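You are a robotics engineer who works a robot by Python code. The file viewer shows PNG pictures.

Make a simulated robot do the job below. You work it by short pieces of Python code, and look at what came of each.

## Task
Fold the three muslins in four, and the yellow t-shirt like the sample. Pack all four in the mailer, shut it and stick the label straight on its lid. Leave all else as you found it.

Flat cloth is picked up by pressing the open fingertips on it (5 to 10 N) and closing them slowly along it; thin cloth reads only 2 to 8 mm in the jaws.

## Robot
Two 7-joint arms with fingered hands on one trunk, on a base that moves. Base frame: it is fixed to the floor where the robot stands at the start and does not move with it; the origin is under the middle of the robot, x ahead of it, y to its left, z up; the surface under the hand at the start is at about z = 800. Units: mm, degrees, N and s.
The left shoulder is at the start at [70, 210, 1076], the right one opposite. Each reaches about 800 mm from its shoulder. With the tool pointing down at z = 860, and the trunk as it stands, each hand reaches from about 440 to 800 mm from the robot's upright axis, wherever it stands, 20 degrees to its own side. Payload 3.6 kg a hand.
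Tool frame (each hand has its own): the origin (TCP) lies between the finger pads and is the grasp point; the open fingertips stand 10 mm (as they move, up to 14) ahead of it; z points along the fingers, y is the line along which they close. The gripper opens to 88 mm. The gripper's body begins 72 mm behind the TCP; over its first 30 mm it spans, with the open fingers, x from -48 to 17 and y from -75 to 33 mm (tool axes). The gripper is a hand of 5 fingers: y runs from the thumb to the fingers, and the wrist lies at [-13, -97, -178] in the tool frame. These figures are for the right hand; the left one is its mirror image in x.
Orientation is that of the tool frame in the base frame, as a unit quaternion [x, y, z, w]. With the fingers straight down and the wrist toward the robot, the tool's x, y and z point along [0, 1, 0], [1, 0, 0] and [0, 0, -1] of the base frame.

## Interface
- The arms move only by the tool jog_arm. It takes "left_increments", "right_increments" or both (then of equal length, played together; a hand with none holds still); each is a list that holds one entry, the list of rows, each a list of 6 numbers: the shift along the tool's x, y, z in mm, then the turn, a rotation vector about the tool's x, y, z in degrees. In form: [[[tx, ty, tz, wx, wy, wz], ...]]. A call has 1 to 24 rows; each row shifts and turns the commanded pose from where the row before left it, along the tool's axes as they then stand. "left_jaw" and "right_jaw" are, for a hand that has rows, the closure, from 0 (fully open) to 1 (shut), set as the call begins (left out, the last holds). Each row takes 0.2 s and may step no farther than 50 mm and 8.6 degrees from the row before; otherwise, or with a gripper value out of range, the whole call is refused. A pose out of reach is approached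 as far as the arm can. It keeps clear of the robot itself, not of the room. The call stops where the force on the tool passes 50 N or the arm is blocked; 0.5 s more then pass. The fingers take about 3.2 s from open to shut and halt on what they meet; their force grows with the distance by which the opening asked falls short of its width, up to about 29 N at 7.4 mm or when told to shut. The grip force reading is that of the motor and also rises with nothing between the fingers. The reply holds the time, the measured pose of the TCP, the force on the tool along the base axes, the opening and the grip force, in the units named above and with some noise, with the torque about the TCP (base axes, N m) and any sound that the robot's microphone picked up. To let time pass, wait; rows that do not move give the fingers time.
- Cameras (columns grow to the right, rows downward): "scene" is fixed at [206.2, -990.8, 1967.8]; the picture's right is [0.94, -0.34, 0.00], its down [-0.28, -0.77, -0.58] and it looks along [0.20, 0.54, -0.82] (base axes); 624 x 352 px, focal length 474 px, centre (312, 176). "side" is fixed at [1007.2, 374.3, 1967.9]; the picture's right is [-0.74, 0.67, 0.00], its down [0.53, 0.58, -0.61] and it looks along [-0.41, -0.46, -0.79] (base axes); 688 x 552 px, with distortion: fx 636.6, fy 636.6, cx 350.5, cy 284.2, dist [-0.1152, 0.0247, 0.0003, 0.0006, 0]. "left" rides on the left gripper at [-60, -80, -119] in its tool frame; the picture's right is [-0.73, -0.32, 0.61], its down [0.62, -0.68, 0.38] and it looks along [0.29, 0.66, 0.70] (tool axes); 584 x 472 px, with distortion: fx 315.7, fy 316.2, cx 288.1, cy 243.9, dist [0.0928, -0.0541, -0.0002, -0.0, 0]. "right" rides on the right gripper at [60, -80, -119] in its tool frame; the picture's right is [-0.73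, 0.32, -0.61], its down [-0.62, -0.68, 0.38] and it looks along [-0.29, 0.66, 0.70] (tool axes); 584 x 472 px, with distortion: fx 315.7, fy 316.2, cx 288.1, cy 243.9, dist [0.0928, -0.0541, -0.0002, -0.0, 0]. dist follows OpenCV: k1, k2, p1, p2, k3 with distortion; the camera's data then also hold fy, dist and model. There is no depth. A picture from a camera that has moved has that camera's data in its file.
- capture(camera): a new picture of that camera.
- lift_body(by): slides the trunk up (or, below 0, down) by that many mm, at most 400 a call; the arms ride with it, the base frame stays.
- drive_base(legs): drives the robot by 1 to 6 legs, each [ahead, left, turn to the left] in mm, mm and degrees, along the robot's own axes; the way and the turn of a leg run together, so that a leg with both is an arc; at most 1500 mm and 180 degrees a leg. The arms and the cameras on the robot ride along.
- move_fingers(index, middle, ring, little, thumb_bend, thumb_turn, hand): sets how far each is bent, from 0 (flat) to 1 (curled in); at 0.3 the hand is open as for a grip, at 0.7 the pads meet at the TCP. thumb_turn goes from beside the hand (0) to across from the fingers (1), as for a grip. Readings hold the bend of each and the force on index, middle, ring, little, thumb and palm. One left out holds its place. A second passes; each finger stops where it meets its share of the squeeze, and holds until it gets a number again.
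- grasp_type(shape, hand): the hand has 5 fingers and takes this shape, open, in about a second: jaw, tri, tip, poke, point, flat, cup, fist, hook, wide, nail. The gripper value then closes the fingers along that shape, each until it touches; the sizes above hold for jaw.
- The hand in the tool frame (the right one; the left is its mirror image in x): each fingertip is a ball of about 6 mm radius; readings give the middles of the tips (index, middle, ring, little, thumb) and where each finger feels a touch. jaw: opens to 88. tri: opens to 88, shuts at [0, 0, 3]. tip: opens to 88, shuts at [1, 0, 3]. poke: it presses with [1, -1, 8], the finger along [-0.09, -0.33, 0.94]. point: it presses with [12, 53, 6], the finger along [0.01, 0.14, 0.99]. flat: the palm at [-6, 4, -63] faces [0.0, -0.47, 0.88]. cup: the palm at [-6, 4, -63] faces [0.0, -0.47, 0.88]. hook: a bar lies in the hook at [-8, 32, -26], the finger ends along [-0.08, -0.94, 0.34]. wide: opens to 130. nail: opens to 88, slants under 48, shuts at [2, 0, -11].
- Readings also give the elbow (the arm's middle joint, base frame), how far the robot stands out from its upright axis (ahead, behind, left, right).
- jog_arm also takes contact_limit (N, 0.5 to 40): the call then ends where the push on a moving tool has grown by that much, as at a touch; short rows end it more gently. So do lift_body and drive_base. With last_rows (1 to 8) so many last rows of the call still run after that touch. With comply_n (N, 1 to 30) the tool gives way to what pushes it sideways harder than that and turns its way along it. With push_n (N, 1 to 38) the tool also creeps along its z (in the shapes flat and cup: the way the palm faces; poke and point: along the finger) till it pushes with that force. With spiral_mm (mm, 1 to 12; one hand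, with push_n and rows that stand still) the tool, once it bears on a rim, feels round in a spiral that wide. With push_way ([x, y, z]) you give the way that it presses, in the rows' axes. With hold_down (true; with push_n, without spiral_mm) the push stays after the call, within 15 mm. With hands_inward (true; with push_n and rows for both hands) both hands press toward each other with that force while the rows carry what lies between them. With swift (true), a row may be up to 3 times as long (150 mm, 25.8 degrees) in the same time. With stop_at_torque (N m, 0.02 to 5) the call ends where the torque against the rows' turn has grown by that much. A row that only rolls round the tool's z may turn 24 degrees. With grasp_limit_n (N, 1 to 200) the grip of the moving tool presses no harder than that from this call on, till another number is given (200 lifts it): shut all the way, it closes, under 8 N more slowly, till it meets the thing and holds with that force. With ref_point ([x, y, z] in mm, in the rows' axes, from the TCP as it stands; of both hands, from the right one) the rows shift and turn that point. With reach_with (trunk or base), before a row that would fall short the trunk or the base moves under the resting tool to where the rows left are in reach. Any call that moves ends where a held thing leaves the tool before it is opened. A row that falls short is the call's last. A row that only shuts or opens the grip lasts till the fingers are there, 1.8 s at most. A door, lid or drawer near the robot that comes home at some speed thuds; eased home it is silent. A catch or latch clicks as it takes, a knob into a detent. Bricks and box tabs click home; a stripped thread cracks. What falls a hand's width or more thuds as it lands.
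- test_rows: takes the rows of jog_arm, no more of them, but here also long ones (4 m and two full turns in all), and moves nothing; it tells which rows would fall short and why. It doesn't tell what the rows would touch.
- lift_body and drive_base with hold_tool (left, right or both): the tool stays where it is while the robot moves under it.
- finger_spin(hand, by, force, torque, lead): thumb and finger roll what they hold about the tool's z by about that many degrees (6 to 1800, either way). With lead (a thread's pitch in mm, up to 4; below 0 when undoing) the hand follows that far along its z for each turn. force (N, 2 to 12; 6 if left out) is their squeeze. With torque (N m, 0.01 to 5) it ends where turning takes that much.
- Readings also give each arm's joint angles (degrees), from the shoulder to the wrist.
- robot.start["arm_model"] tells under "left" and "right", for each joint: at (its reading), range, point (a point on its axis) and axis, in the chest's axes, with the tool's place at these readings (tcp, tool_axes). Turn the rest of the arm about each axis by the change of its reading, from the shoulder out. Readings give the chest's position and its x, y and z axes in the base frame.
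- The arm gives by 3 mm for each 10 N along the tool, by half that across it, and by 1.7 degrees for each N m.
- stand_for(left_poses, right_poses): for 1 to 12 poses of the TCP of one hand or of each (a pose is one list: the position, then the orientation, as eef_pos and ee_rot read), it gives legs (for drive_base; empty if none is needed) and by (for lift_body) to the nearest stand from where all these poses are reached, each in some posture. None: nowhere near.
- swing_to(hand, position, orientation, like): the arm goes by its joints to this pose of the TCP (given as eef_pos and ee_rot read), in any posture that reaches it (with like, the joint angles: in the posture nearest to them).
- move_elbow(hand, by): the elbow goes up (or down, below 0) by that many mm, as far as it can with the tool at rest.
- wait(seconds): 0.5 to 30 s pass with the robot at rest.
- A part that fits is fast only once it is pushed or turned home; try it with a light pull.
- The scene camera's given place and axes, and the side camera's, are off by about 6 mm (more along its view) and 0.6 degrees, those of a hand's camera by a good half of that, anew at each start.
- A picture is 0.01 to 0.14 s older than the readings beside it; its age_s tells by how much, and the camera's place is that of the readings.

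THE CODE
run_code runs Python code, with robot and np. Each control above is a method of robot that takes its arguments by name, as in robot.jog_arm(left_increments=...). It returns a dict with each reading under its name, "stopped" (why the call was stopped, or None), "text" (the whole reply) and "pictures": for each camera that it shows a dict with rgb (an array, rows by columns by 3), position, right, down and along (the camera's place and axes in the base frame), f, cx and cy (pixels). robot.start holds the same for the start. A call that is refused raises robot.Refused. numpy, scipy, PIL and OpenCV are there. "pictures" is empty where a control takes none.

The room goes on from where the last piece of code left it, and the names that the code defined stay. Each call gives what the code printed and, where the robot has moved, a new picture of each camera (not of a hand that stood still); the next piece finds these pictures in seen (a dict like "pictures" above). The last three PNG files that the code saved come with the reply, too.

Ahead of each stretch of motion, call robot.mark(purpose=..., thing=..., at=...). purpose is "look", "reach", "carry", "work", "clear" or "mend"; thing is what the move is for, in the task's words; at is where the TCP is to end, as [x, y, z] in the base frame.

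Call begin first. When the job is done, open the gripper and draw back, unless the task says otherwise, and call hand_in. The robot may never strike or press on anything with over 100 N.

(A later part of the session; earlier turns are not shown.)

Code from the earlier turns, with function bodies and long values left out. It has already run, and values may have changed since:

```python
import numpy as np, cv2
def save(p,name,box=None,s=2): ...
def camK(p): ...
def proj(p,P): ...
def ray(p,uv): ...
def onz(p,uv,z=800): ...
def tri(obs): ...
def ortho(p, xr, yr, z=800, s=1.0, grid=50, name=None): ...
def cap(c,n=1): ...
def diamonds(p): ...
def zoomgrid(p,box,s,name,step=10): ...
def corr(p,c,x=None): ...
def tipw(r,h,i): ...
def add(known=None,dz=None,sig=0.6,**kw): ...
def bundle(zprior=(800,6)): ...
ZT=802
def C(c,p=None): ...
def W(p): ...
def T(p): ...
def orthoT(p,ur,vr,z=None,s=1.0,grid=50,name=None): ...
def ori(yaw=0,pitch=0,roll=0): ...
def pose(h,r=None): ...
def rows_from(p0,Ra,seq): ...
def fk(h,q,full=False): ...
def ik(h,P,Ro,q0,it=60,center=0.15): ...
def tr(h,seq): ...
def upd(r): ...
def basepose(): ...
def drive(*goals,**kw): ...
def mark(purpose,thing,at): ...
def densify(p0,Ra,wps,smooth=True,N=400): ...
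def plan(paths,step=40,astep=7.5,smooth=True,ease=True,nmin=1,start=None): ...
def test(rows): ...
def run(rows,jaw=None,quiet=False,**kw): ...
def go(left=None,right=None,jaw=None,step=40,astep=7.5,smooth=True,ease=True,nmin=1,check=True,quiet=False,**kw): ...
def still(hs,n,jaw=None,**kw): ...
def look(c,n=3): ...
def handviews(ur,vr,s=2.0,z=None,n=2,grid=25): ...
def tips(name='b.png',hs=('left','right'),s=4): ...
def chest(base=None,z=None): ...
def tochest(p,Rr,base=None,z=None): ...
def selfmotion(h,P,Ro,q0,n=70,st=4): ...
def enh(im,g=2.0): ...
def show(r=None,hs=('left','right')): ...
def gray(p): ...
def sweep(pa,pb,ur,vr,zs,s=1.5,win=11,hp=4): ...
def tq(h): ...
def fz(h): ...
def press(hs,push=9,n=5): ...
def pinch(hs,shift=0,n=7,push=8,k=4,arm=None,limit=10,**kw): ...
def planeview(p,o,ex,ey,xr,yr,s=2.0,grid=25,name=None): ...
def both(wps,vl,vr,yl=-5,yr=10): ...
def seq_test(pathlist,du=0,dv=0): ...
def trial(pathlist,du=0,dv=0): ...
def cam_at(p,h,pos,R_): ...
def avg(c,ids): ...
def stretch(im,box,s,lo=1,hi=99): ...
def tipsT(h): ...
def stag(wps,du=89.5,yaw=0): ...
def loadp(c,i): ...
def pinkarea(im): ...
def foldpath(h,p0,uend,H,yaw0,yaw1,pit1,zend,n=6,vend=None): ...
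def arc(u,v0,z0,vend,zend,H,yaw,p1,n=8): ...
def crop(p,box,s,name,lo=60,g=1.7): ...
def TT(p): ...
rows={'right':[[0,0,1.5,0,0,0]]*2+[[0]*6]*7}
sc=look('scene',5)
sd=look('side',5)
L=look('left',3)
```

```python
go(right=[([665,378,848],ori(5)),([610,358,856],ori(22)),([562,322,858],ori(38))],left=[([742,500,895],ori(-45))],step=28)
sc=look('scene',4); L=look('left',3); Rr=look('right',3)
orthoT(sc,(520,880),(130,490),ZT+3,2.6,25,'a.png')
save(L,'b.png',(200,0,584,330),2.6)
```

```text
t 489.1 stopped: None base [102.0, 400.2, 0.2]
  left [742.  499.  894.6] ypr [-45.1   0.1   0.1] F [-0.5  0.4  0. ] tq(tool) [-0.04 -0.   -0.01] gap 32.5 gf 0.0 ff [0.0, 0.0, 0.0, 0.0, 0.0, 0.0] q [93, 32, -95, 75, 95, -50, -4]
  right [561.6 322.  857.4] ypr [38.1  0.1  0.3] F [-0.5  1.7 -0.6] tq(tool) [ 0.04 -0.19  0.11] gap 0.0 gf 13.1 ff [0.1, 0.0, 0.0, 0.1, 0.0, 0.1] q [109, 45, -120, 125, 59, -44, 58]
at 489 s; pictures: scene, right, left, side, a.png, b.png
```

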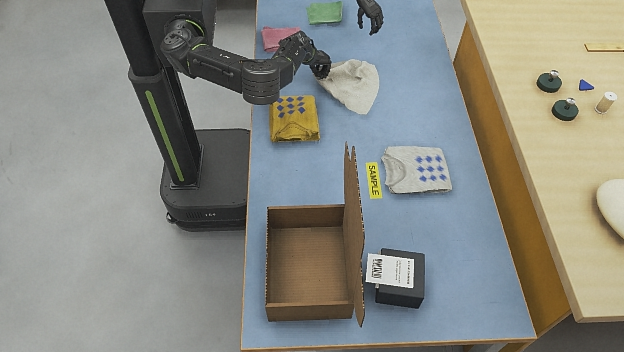

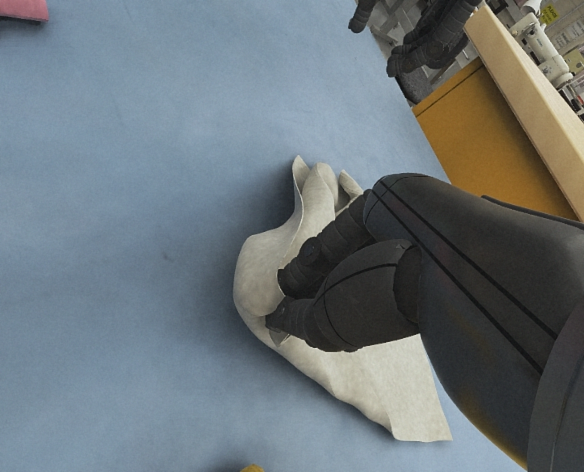

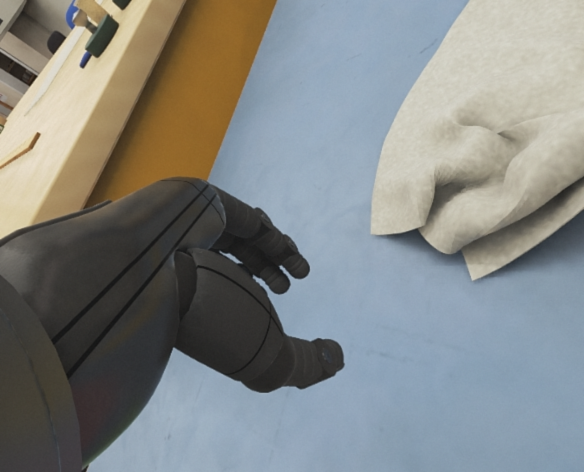

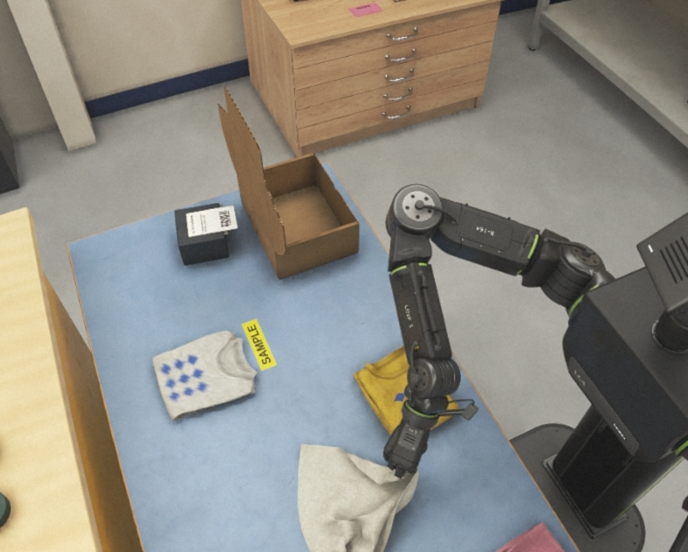

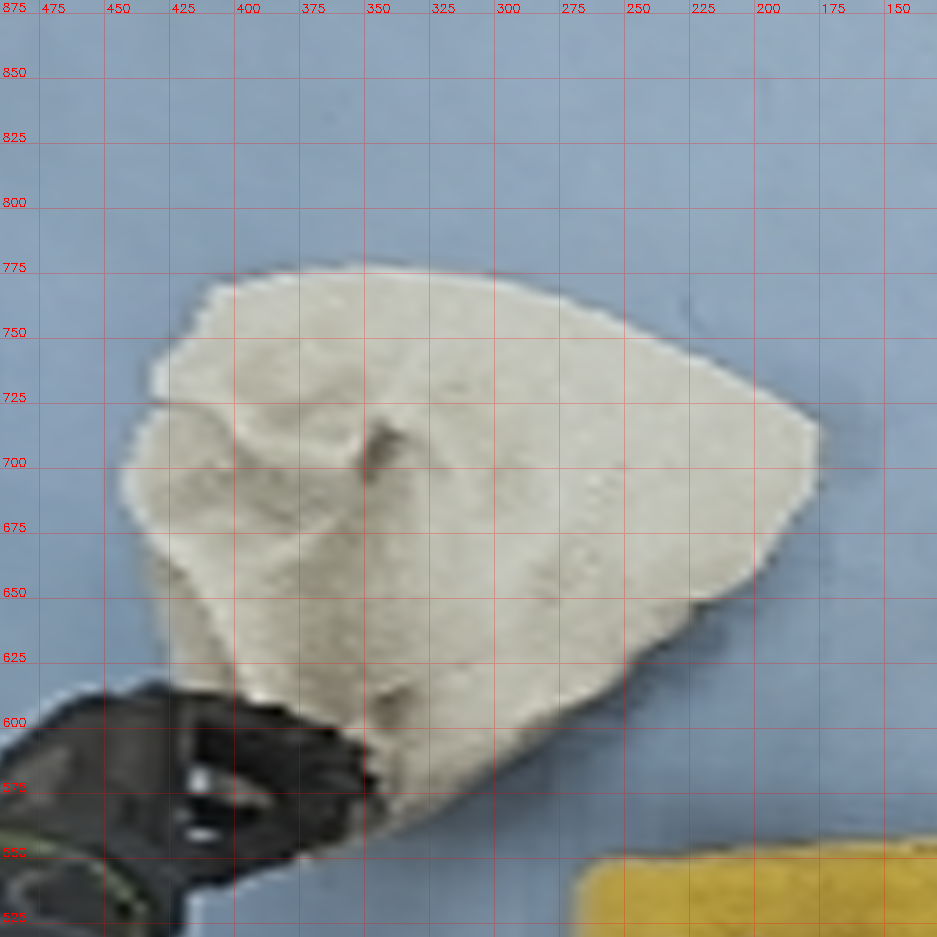

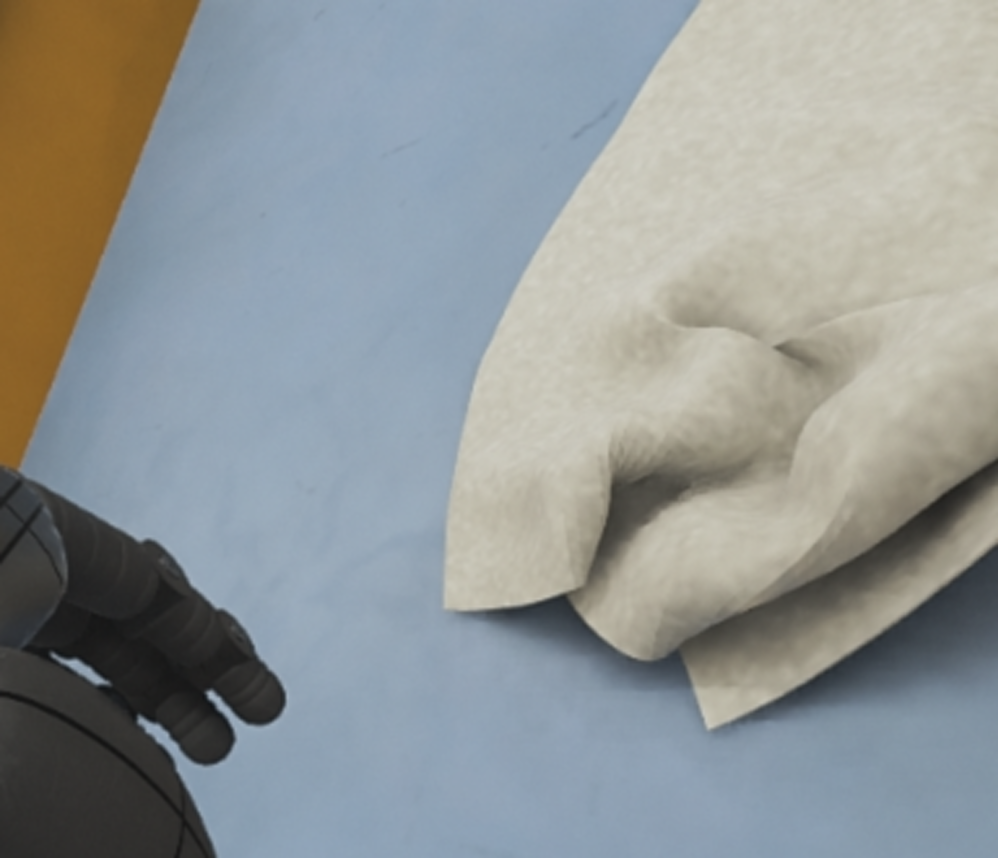

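```python
def tri2(p1,uv1,p2,uv2):
    o1,d1=ray(p1,uv1); o2,d2=ray(p2,uv2)
    o1,d1,o2,d2=[np.ravel(x) for x in (o1,d1,o2,d2)]
    A=np.stack([d1,-d2],1); t=np.linalg.lstsq(A,o2-o1,rcond=None)[0]
    P1=o1+t[0]*d1; P2=o2+t[1]*d2
    return np.ravel(TT((P1+P2)/2)), round(float(np.linalg.norm(P1-P2)),1)
save(Rr,'a.png',(220,130,380,290),6)
print(ray(L,(472.7,280)))
```

```text
(array([ 769.06714758,  292.10788859, 1014.30802406]), array([[ 0.1188986 , -0.33134416, -0.93598834]]))
at 489 s; pictures: a.png
```

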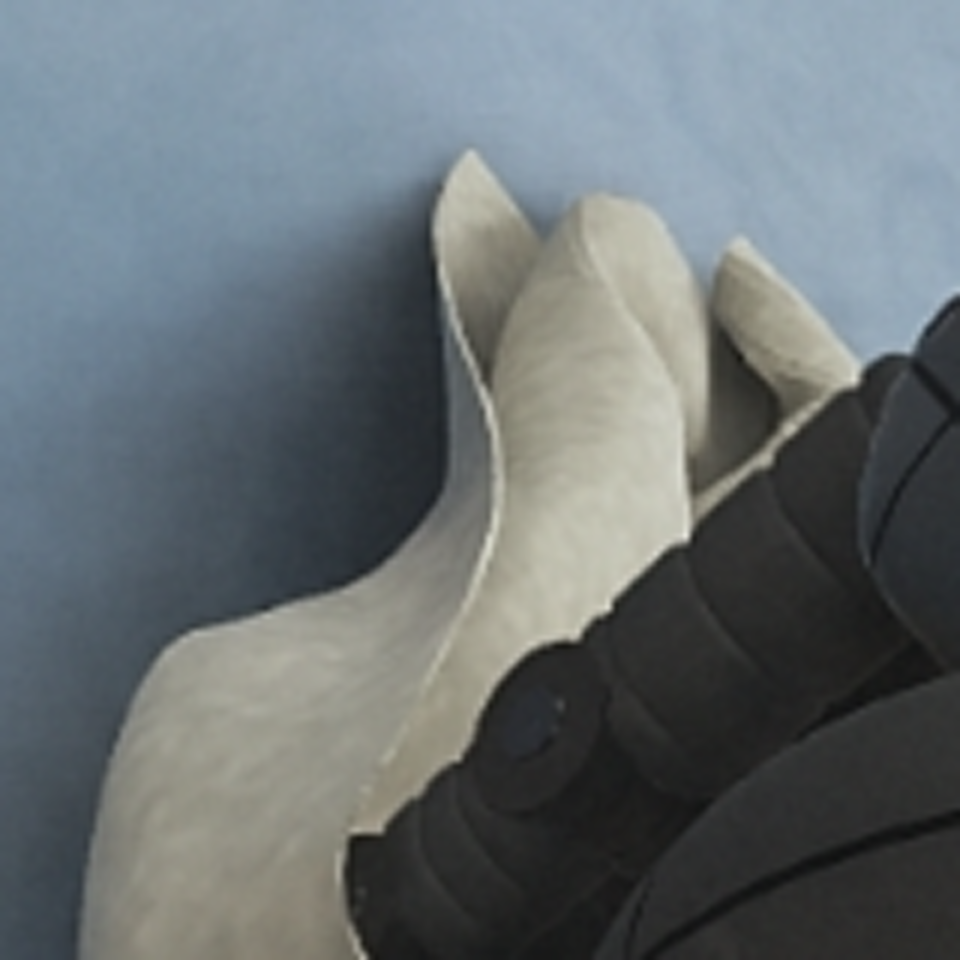

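```python
def rp(x,y): return (220+x/6-0.5,130+y/6-0.5)
def lp(x,y): return (200+x/2.6-0.5,y/2.6-0.5)
print('D',tri2(L,lp(709,729),Rr,rp(472,149)))
print('C',tri2(L,lp(444,610),Rr,rp(740,236)))
print('bulge',tri2(L,lp(648,660),Rr,rp(592,196)))
def curve_tri(pa,ca,pb,cb):
    cb=np.array(cb,float); t=np.linspace(0,len(cb)-1,200); dense=np.stack([np.interp(t,range(len(cb)),cb[:,k]) for k in (0,1)],1)
    for uv in ca:
        best=min((tri2(pa,uv,pb,tuple(q)) for q in dense),key=lambda r:r[1]); print(best)
edgeR=[rp(*q) for q in [(472,149),(450,178),(433,215),(440,270),(460,340),(490,410),(498,480),(485,570),(440,665),(390,760),(355,830)]]
edgeL=[lp(*q) for q in [(750,708),(800,684),(860,648),(920,606),(990,552)]]
curve_tri(L,edgeL,Rr,edgeR)
print('bulge edge')
bR=[rp(*q) for q in [(585,200),(550,240),(515,295),(495,360),(490,400)]]
bL=[lp(*q) for q in [(690,638),(740,612),(800,585),(860,548)]]
curve_tri(L,bL,Rr,bR)
orthoT(L,(640,790),(360,480),812,7,10,'a.png')
```

```text
D (array([693.8, 447.2, 803.4]), 2.1)
C (array([757.6, 426.6, 808.8]), 12.2)
bulge (array([706.6, 433.8, 811.3]), 2.5)
(array([687. , 440.2, 798.8]), 1.1)
(array([677.7, 435. , 804.2]), 2.1)
(array([667. , 429.7, 813.6]), 2.1)
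(array([657.5, 423.9, 821.3]), 1.2)
(array([647.4, 419.7, 834.3]), 0.0)
bulge edge
(array([698.2, 427.8, 809. ]), 0.0)
(array([688.3, 422.2, 812. ]), 0.0)
(array([678. , 415.5, 812.5]), 0.5)
(array([667.5, 410.8, 820.3]), 0.6)
at 489 s; pictures: a.png
```

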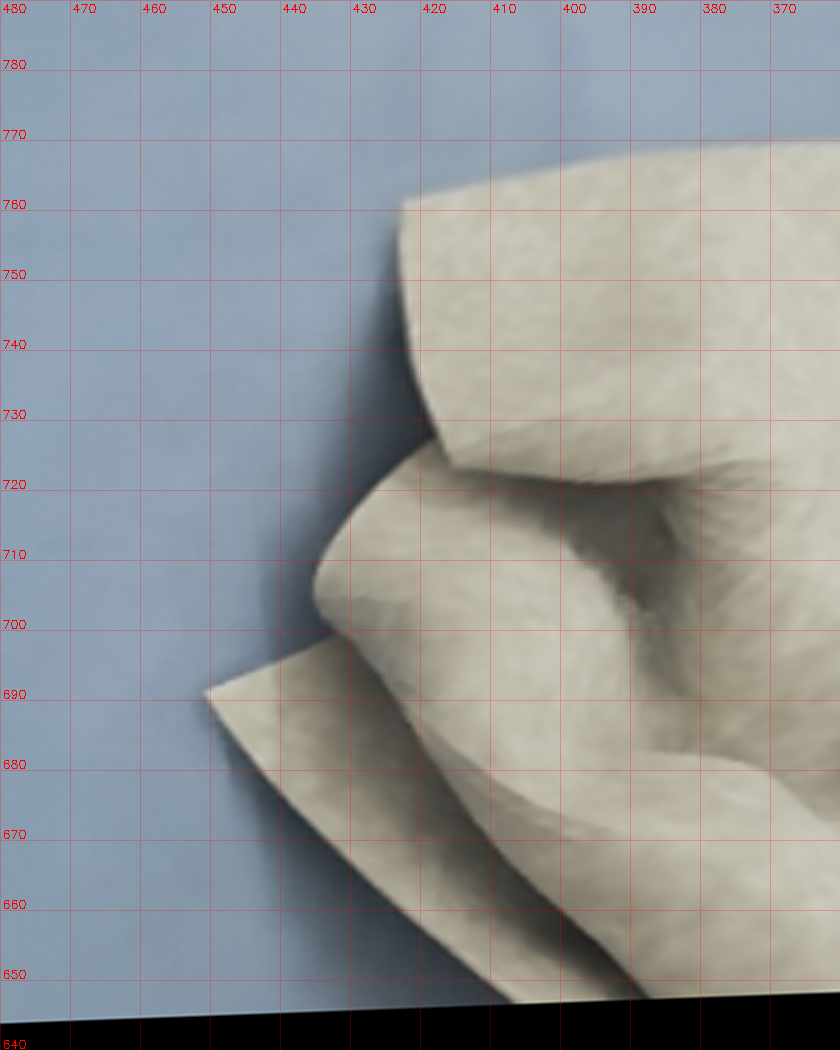

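```python
mark('carry','white muslin',[552,335,817])
go(right=[([556,330,838],ori(20)),([552,336,817],ori(0))],left=[([690,500,905],ori(-40))],step=20,quiet=True)
still(['right'],3,jaw=0.62,quiet=True)
mark('reach','white muslin',[690,196,812])
go(right=[([552,335,850],ori(2)),([600,270,890],ori(18)),([682,196,870],ori(30))],left=[([650,490,905],ori(-38)),([600,440,900],ori(-35)),([560,365,885],ori(-30))],step=35)
handviews((500,790),(140,470),2.2)
```

```text
t 495.4 stopped: None base [101.9, 400.1, 0.2]
  left [560.3 365.3 884.7] ypr [-29.9   0.3   0. ] F [-0.7  0.1  0.2] tq(tool) [-0.05  0.04 -0.02] gap 32.5 gf 0.1 ff [0.0, 0.0, 0.1, 0.0, 0.1, 0.1] q [98, 25, -101, 117, 57, -65, 73]
  right [682.4 195.8 870.1] ypr [30.3  0.1 -0.1] F [-1.   0.7  0.3] tq(tool) [-0.01 -0.16  0.07] gap 31.8 gf 0.0 ff [0.0, 0.0, 0.0, 0.1, 0.0, 0.0] q [110, 51, -122, 98, 88, -36, 20]
at 495 s; pictures: scene, right, left, side, a.png
```

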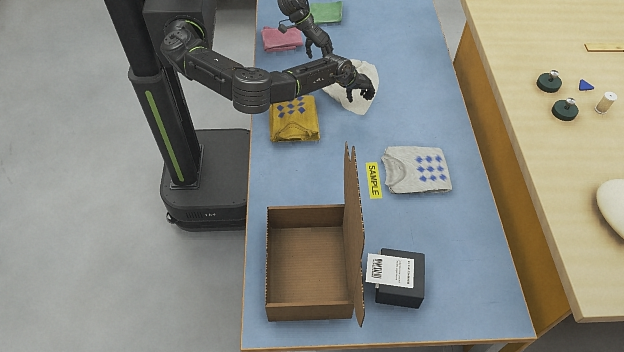

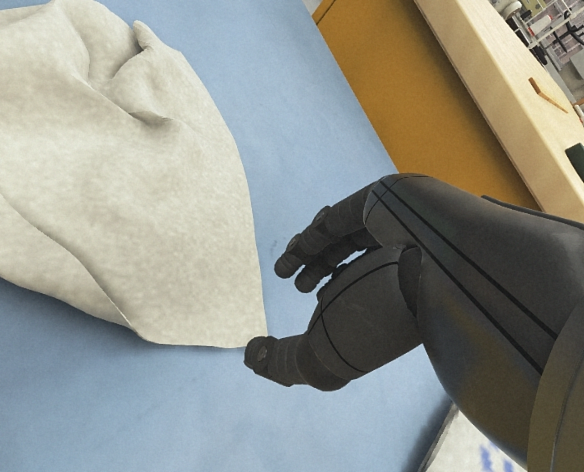

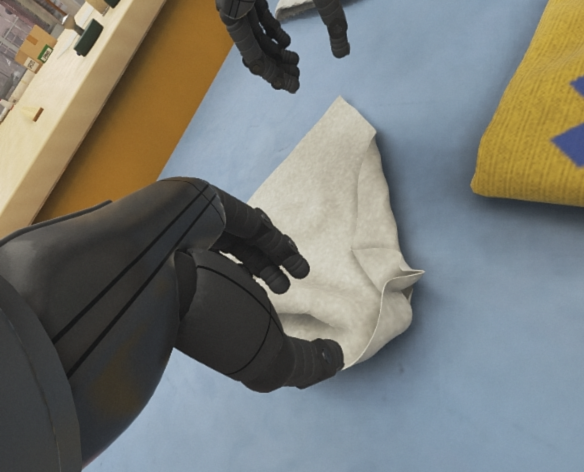

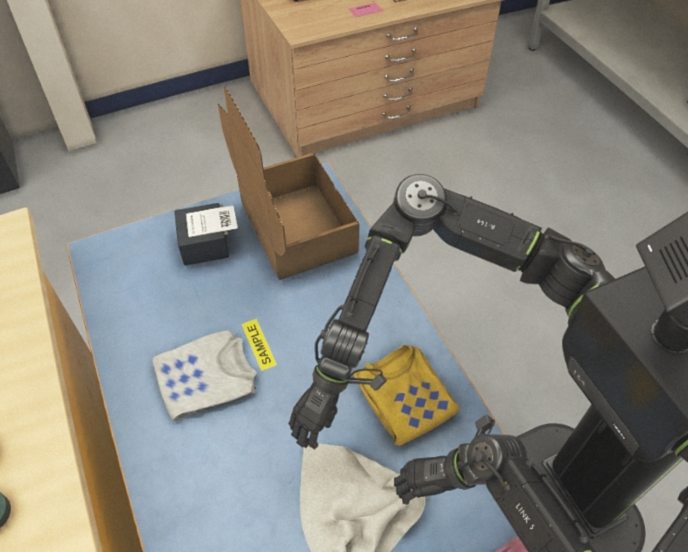

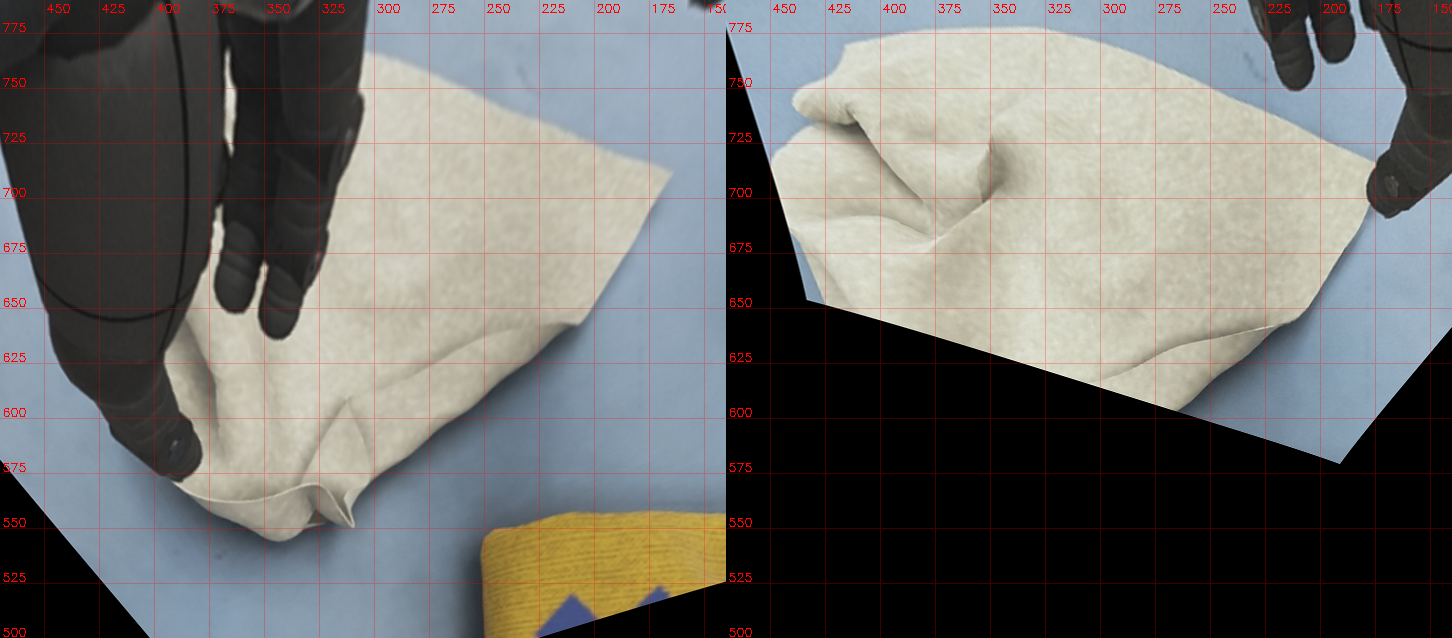

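```python
L=look('left',3); sd=look('side',4); Rr=look('right',3)
crop(L,(320,190,450,390),5,'a.png',lo=50,g=1.5)
orthoT(L,(520,620),(280,400),820,8,10,'b.png')
crop(sd,(360,450,440,540),10,'c.png',lo=80,g=1.8)
print(TT(L['position']))
```

```text
[ 463.   352.  1004.4]
at 495 s; pictures: a.png, b.png, c.png
```

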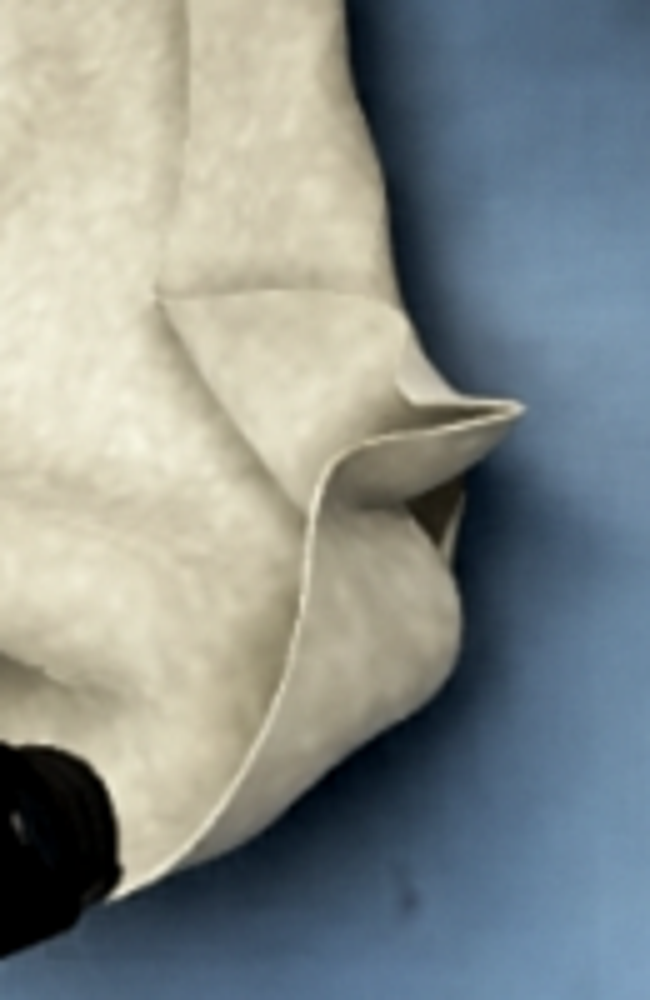

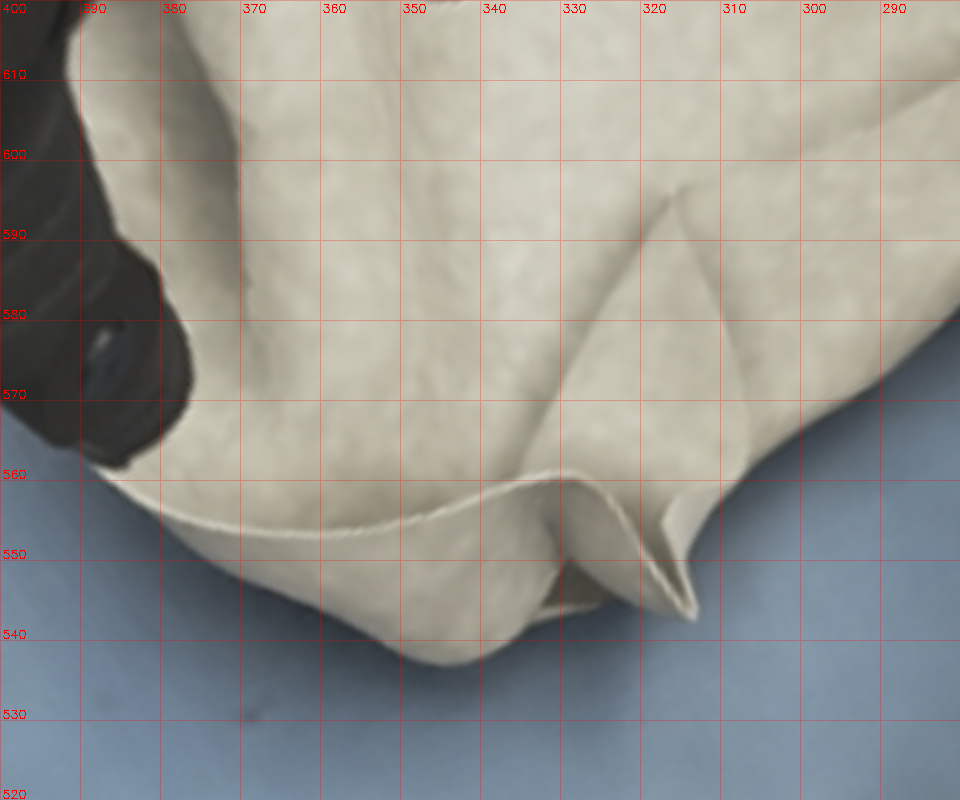

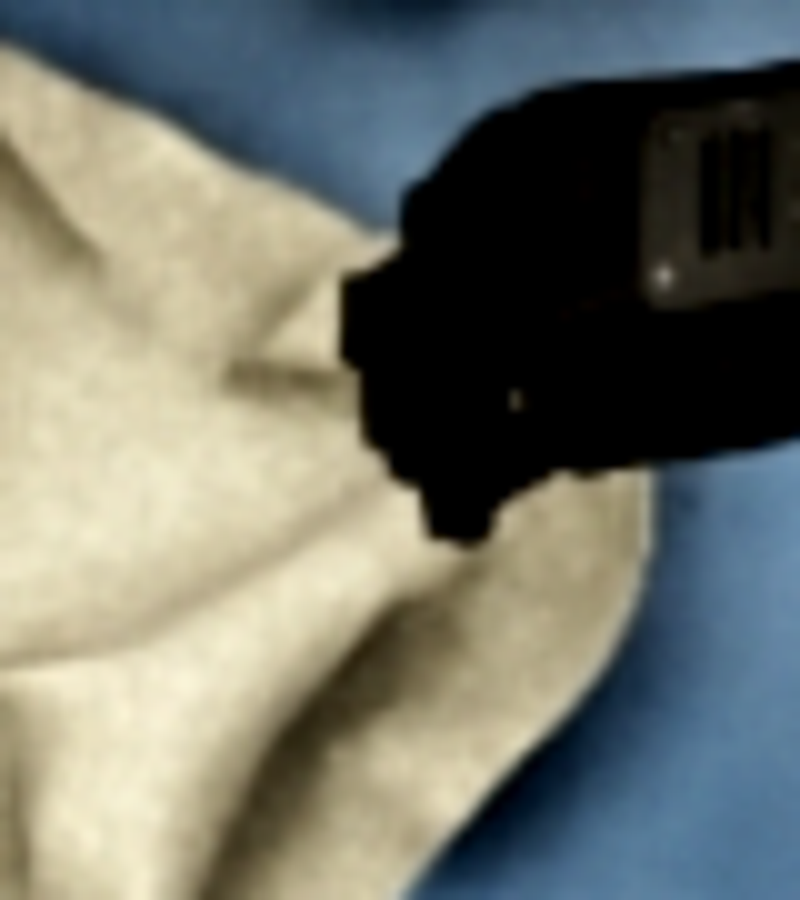

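```python
gl=[([554,335,860],ori(-10)),([553,330,817],ori(-5))]
gr=[([702,201,845],ori(52)),([705,203,817],ori(56))]
trial([{'left':gl,'right':gr}])
```

```text
every row is in reach
left fingertips at the last pose, as now bent (base frame): [[646.0, 134.0, 813.0], [652.0, 146.0, 814.0], [658.0, 159.0, 817.0], [664.0, 170.0, 828.0], [604.0, 156.0, 814.0]]
right fingertips at the last pose, as now bent (base frame): [[747.0, -2.0, 813.0], [757.0, -13.0, 814.0], [766.0, -24.0, 816.0], [774.0, -33.0, 827.0], [714.0, -35.0, 814.0]]
at 495 s; pictures: scene, side
```

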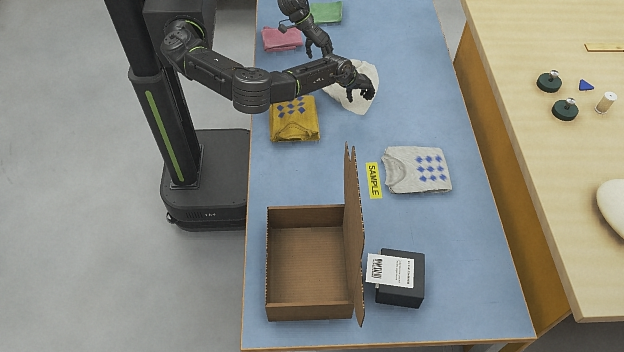

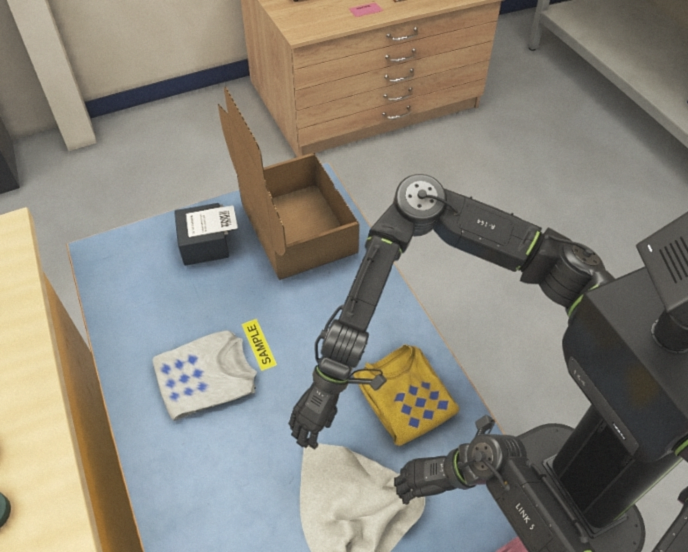

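```python
go(left=gl,right=gr,jaw=0.61,step=25,quiet=True)
a=press(['right'],10)
tips()
```

```text
t 498.6 stopped: None base [101.9, 400.1, 0.2]
  right [704.5 203.7 810.8] ypr [55.7  0.4 -0.1] F [-2.1  0.8 10.8] tq(tool) [ 0.15 -0.13  0.04] gap 33.9 gf 0.1 ff [0.0, 0.0, 0.0, 0.0, 0.3, 0.0] q [92, 45, -109, 78, 117, -40, -36]
right push 10.4 arm toward fingers -7.3 half span 22.9
at 499 s; pictures: scene, right, left, side, b.png
```

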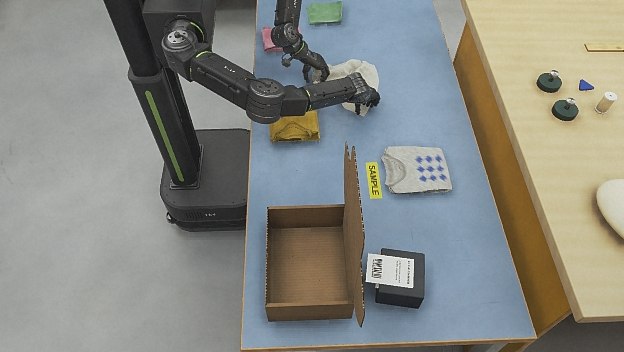

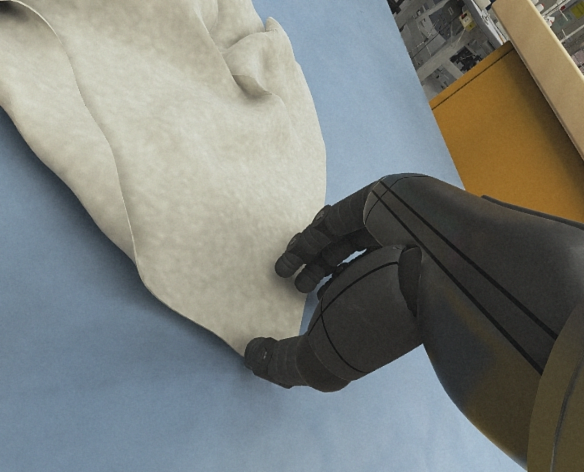

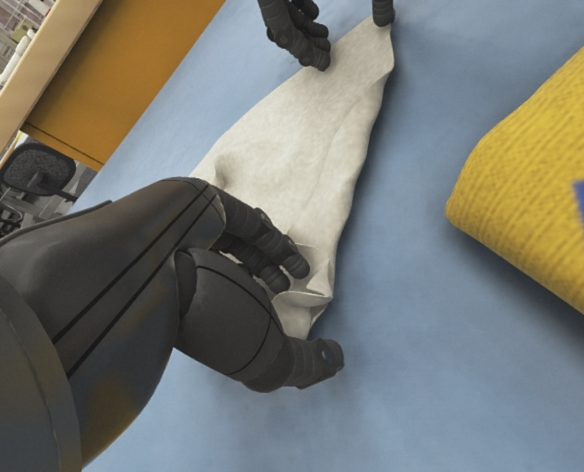

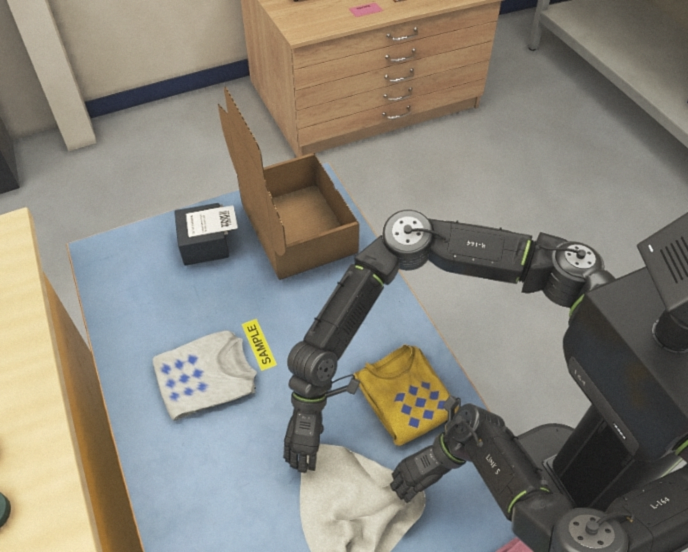

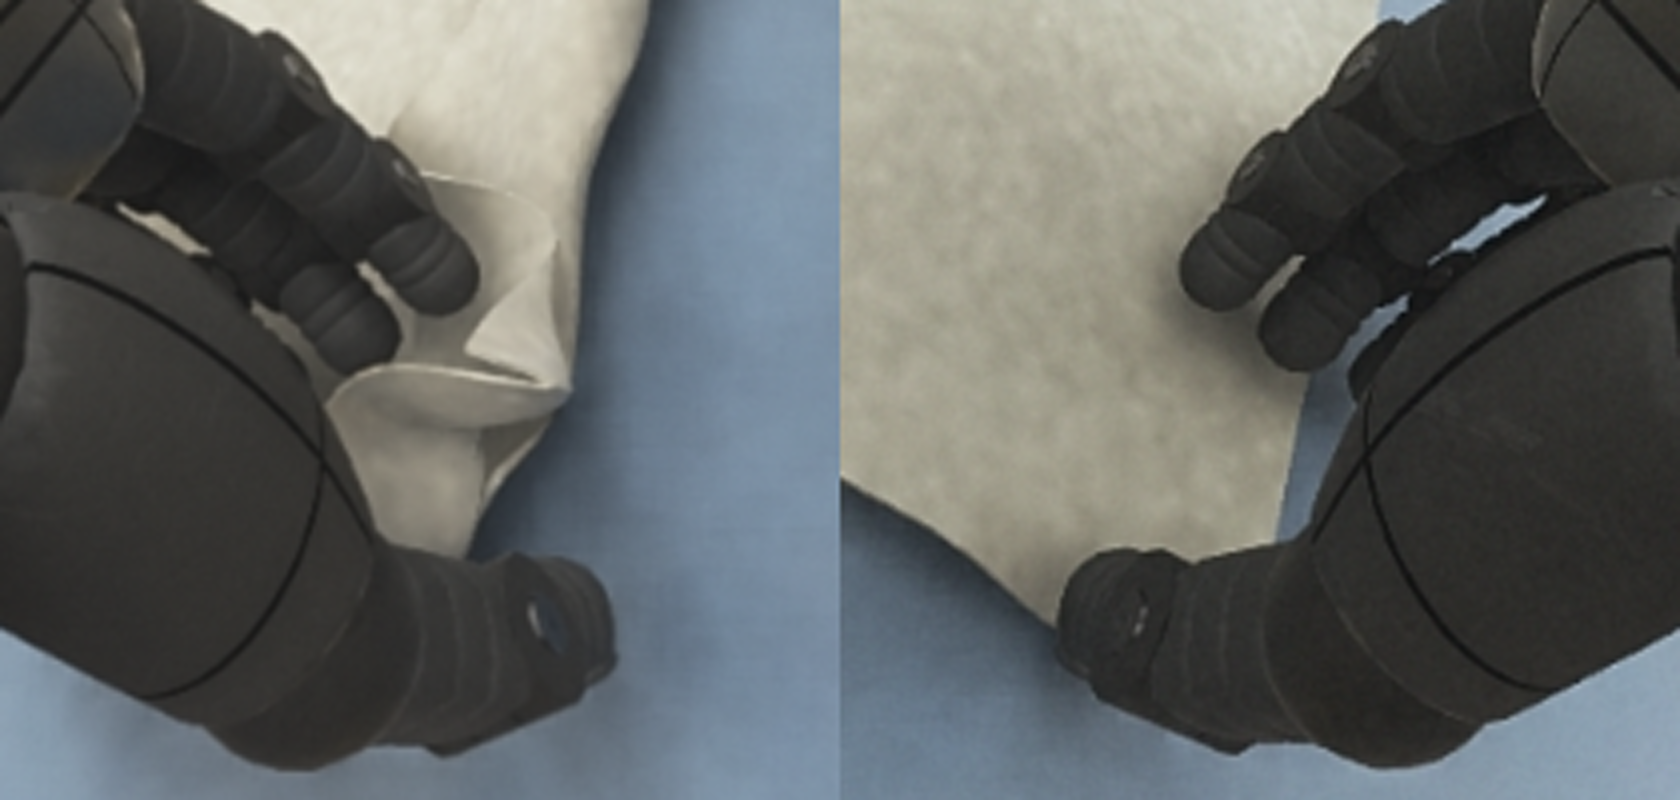

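```python
go(right=[([706,206,816],ori(56)),([708,211,816],ori(56))],left=[([554,329,816],ori(-5)),([555,328,815],ori(-5))],step=6,quiet=True)
a=press(['right'],10)
pinch(['right'],shift=0,push=10,n=10,limit=13,arm=a)
still(['left'],9,jaw=1,grasp_limit_n=13)
tips()
```

```text
t 500.9 stopped: None base [101.9, 400.2, 0.2]
  right [707.9 210.8 810.8] ypr [56.2 -0.2  0.2] F [-1.7  0.3 10.5] tq(tool) [ 0.07 -0.15  0.07] gap 34.6 gf 0.1 ff [0.0, 0.1, 0.0, 0.0, 0.0, 0.0] q [92, 44, -109, 77, 117, -41, -36]
right push 10.0 arm toward fingers -8.1 half span 23.3
t 503.5 stopped: None base [101.9, 400.1, 0.2]
  right [707.9 210.3 811.3] ypr [56.2 -0.4  0.2] F [-0.6 -0.9  9.5] tq(tool) [ 0.11 -0.13  0.03] gap 0.0 gf 13.3 ff [0.0, 0.0, 0.0, 0.0, 0.1, 0.0] q [92, 44, -108, 77, 117, -41, -36]
t 507.1 stopped: None base [101.9, 400.2, 0.2]
  left [555.5 328.1 815.4] ypr [-5.  -0.1  0.2] F [-0.7  0.2  0. ] tq(tool) [-0.07 -0.01  0.02] gap 0.0 gf 13.2 ff [0.1, 0.0, 0.0, 0.1, 0.1, 0.0] q [102, 4, -116, 108, 55, -71, 111]
at 508 s; pictures: scene, right, left, side, b.png
```

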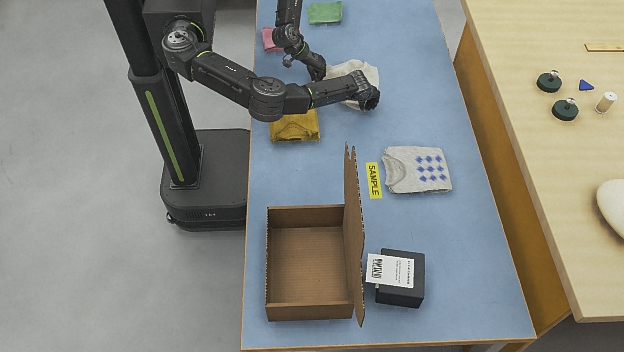

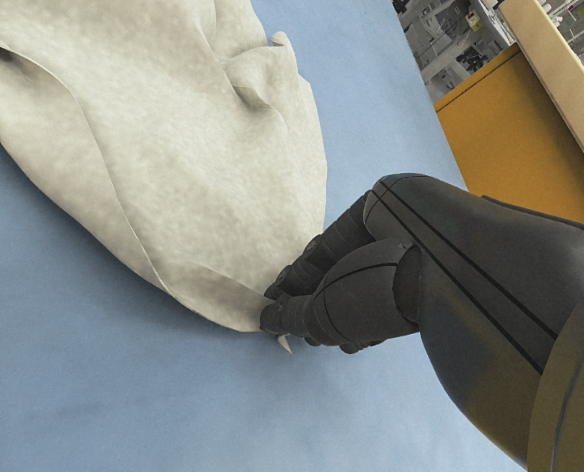

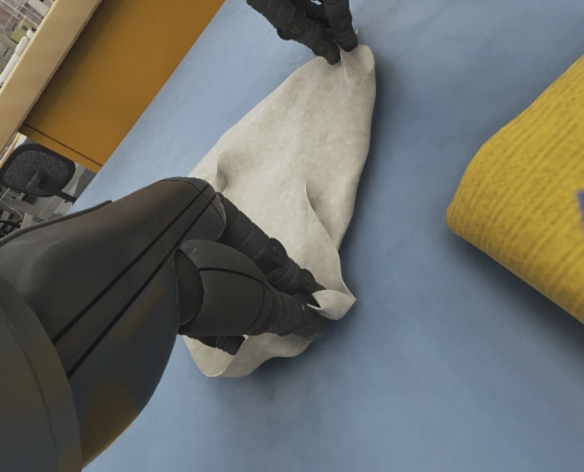

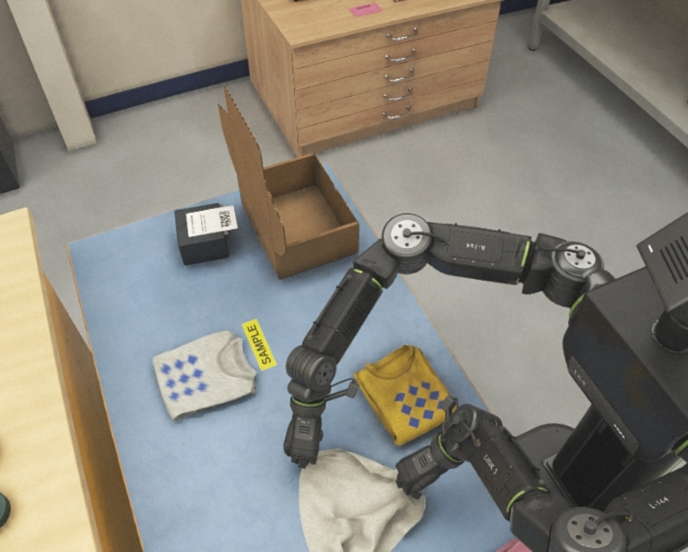

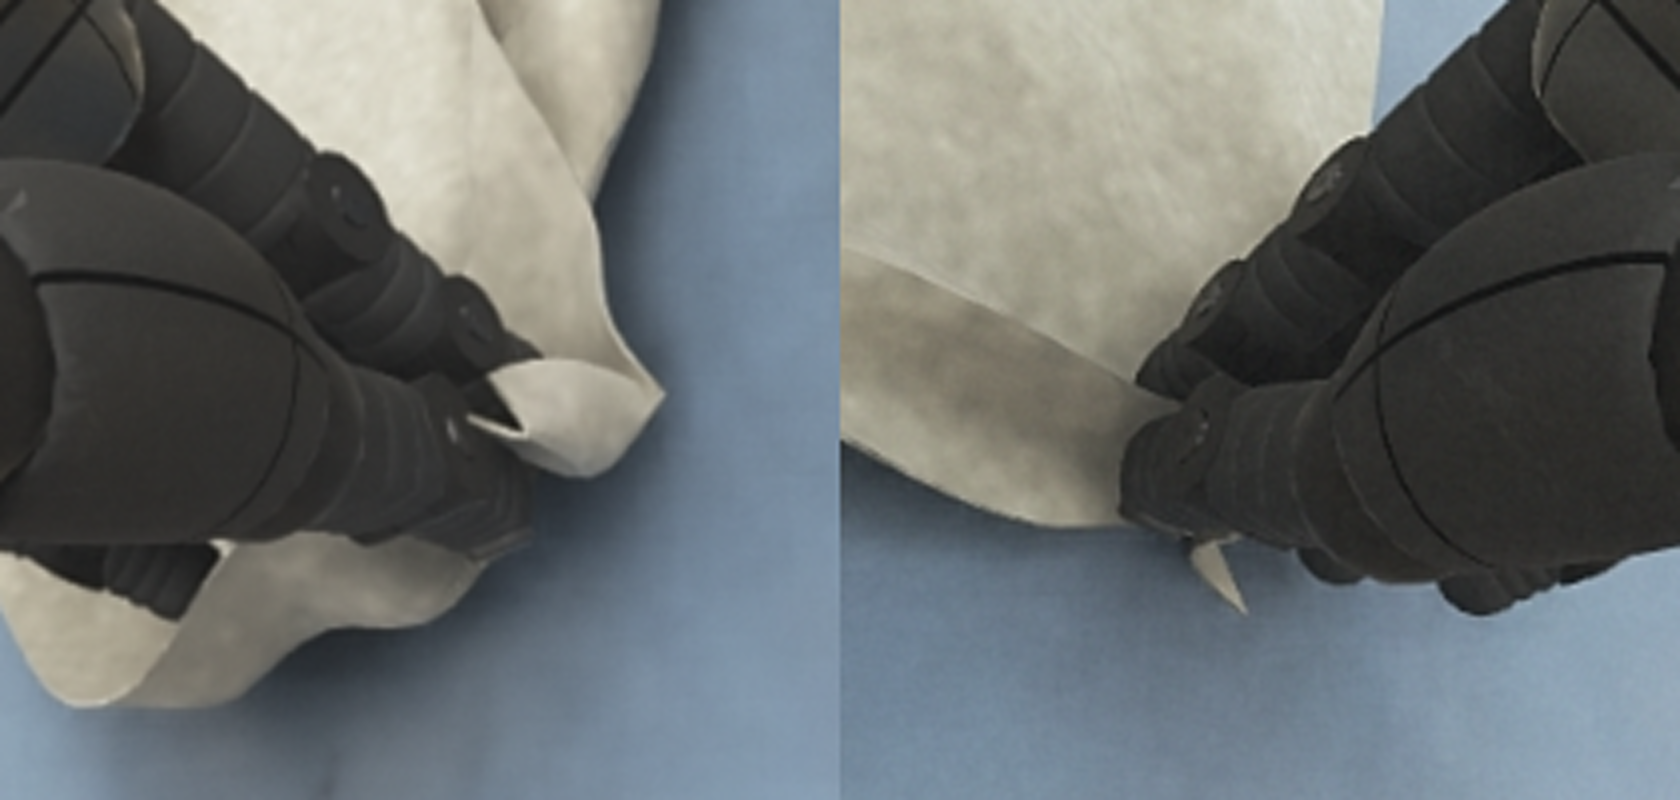

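```python
hl=[([575,350,860],ori(-8)),([650,435,940],ori(-18,4)),([760,515,1035],ori(-25,12)),([815,530,1075],ori(-25,18))]
hr=[([712,222,860],ori(50)),([745,262,940],ori(32,4)),([797,308,1035],ori(14,12)),([815,318,1075],ori(8,18))]
lay=[(770,1035,14),(670,915,6),(565,822,0)]
ll=[([u,538,z],ori(-25,p)) for u,z,p in lay]; lr=[([u,315,z],ori(8,p)) for u,z,p in lay]
trial([{'left':hl,'right':hr},{'left':ll,'right':lr}])
```

```text
every row is in reach
left fingertips at the last pose, as now bent (base frame): [[697.0, 335.0, 818.0], [709.0, 345.0, 817.0], [716.0, 359.0, 821.0], [725.0, 368.0, 831.0], [698.0, 347.0, 817.0]]
right fingertips at the last pose, as now bent (base frame): [[638.0, 131.0, 813.0], [633.0, 119.0, 813.0], [629.0, 106.0, 817.0], [628.0, 93.0, 827.0], [628.0, 130.0, 813.0]]
at 512 s; pictures: scene, side
```

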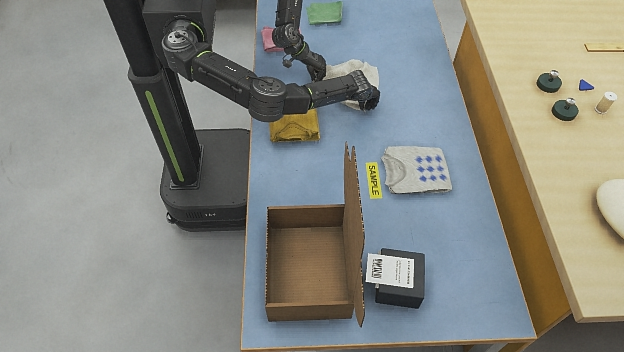

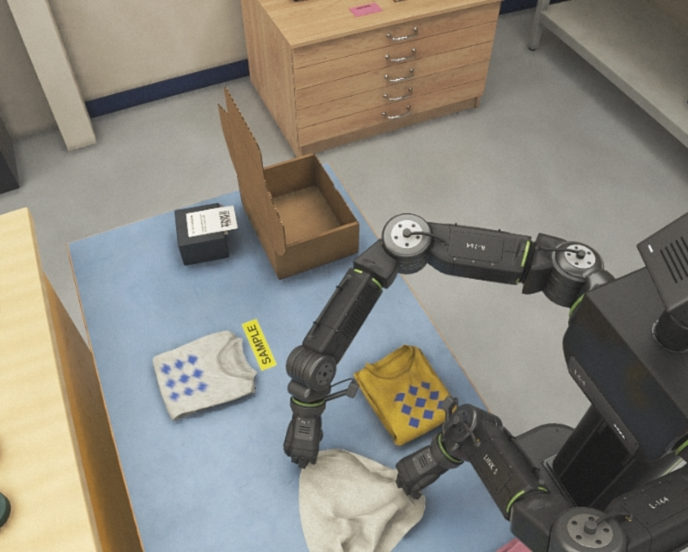

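```python
mark('work','white muslin',[815,318,1075])
go(left=hl,right=hr,step=36)
L=look('left',2); Rr=look('right',2); sc=look('scene',3); sd=look('side',3)
save(sc,'a.png',(330,0,450,110),7)
```

```text
t 516.0 stopped: None base [102.0, 400.2, 0.2]
  left [ 814.2  530.4 1074.7] ypr [-24.9  18.4  -0.3] F [-1.4 -0.9  1.3] tq(tool) [ 0.05  0.18 -0.1 ] gap 0.0 gf 13.3 ff [0.1, 0.0, 0.0, 0.0, 0.0, 0.0] q [113, 31, -104, 67, 97, -41, 14]
  right [ 815.8  318.7 1069.3] ypr [ 8.2 17.9 -0.4] F [-1.   0.9  0.6] tq(tool) [ 0.04 -0.12  0.08] gap 0.0 gf 13.2 ff [0.1, 0.0, 0.1, 0.1, 0.1, 0.0] q [123, 18, -123, 70, 85, -41, 53]
at 517 s; pictures: scene, right, left, side, a.png
```

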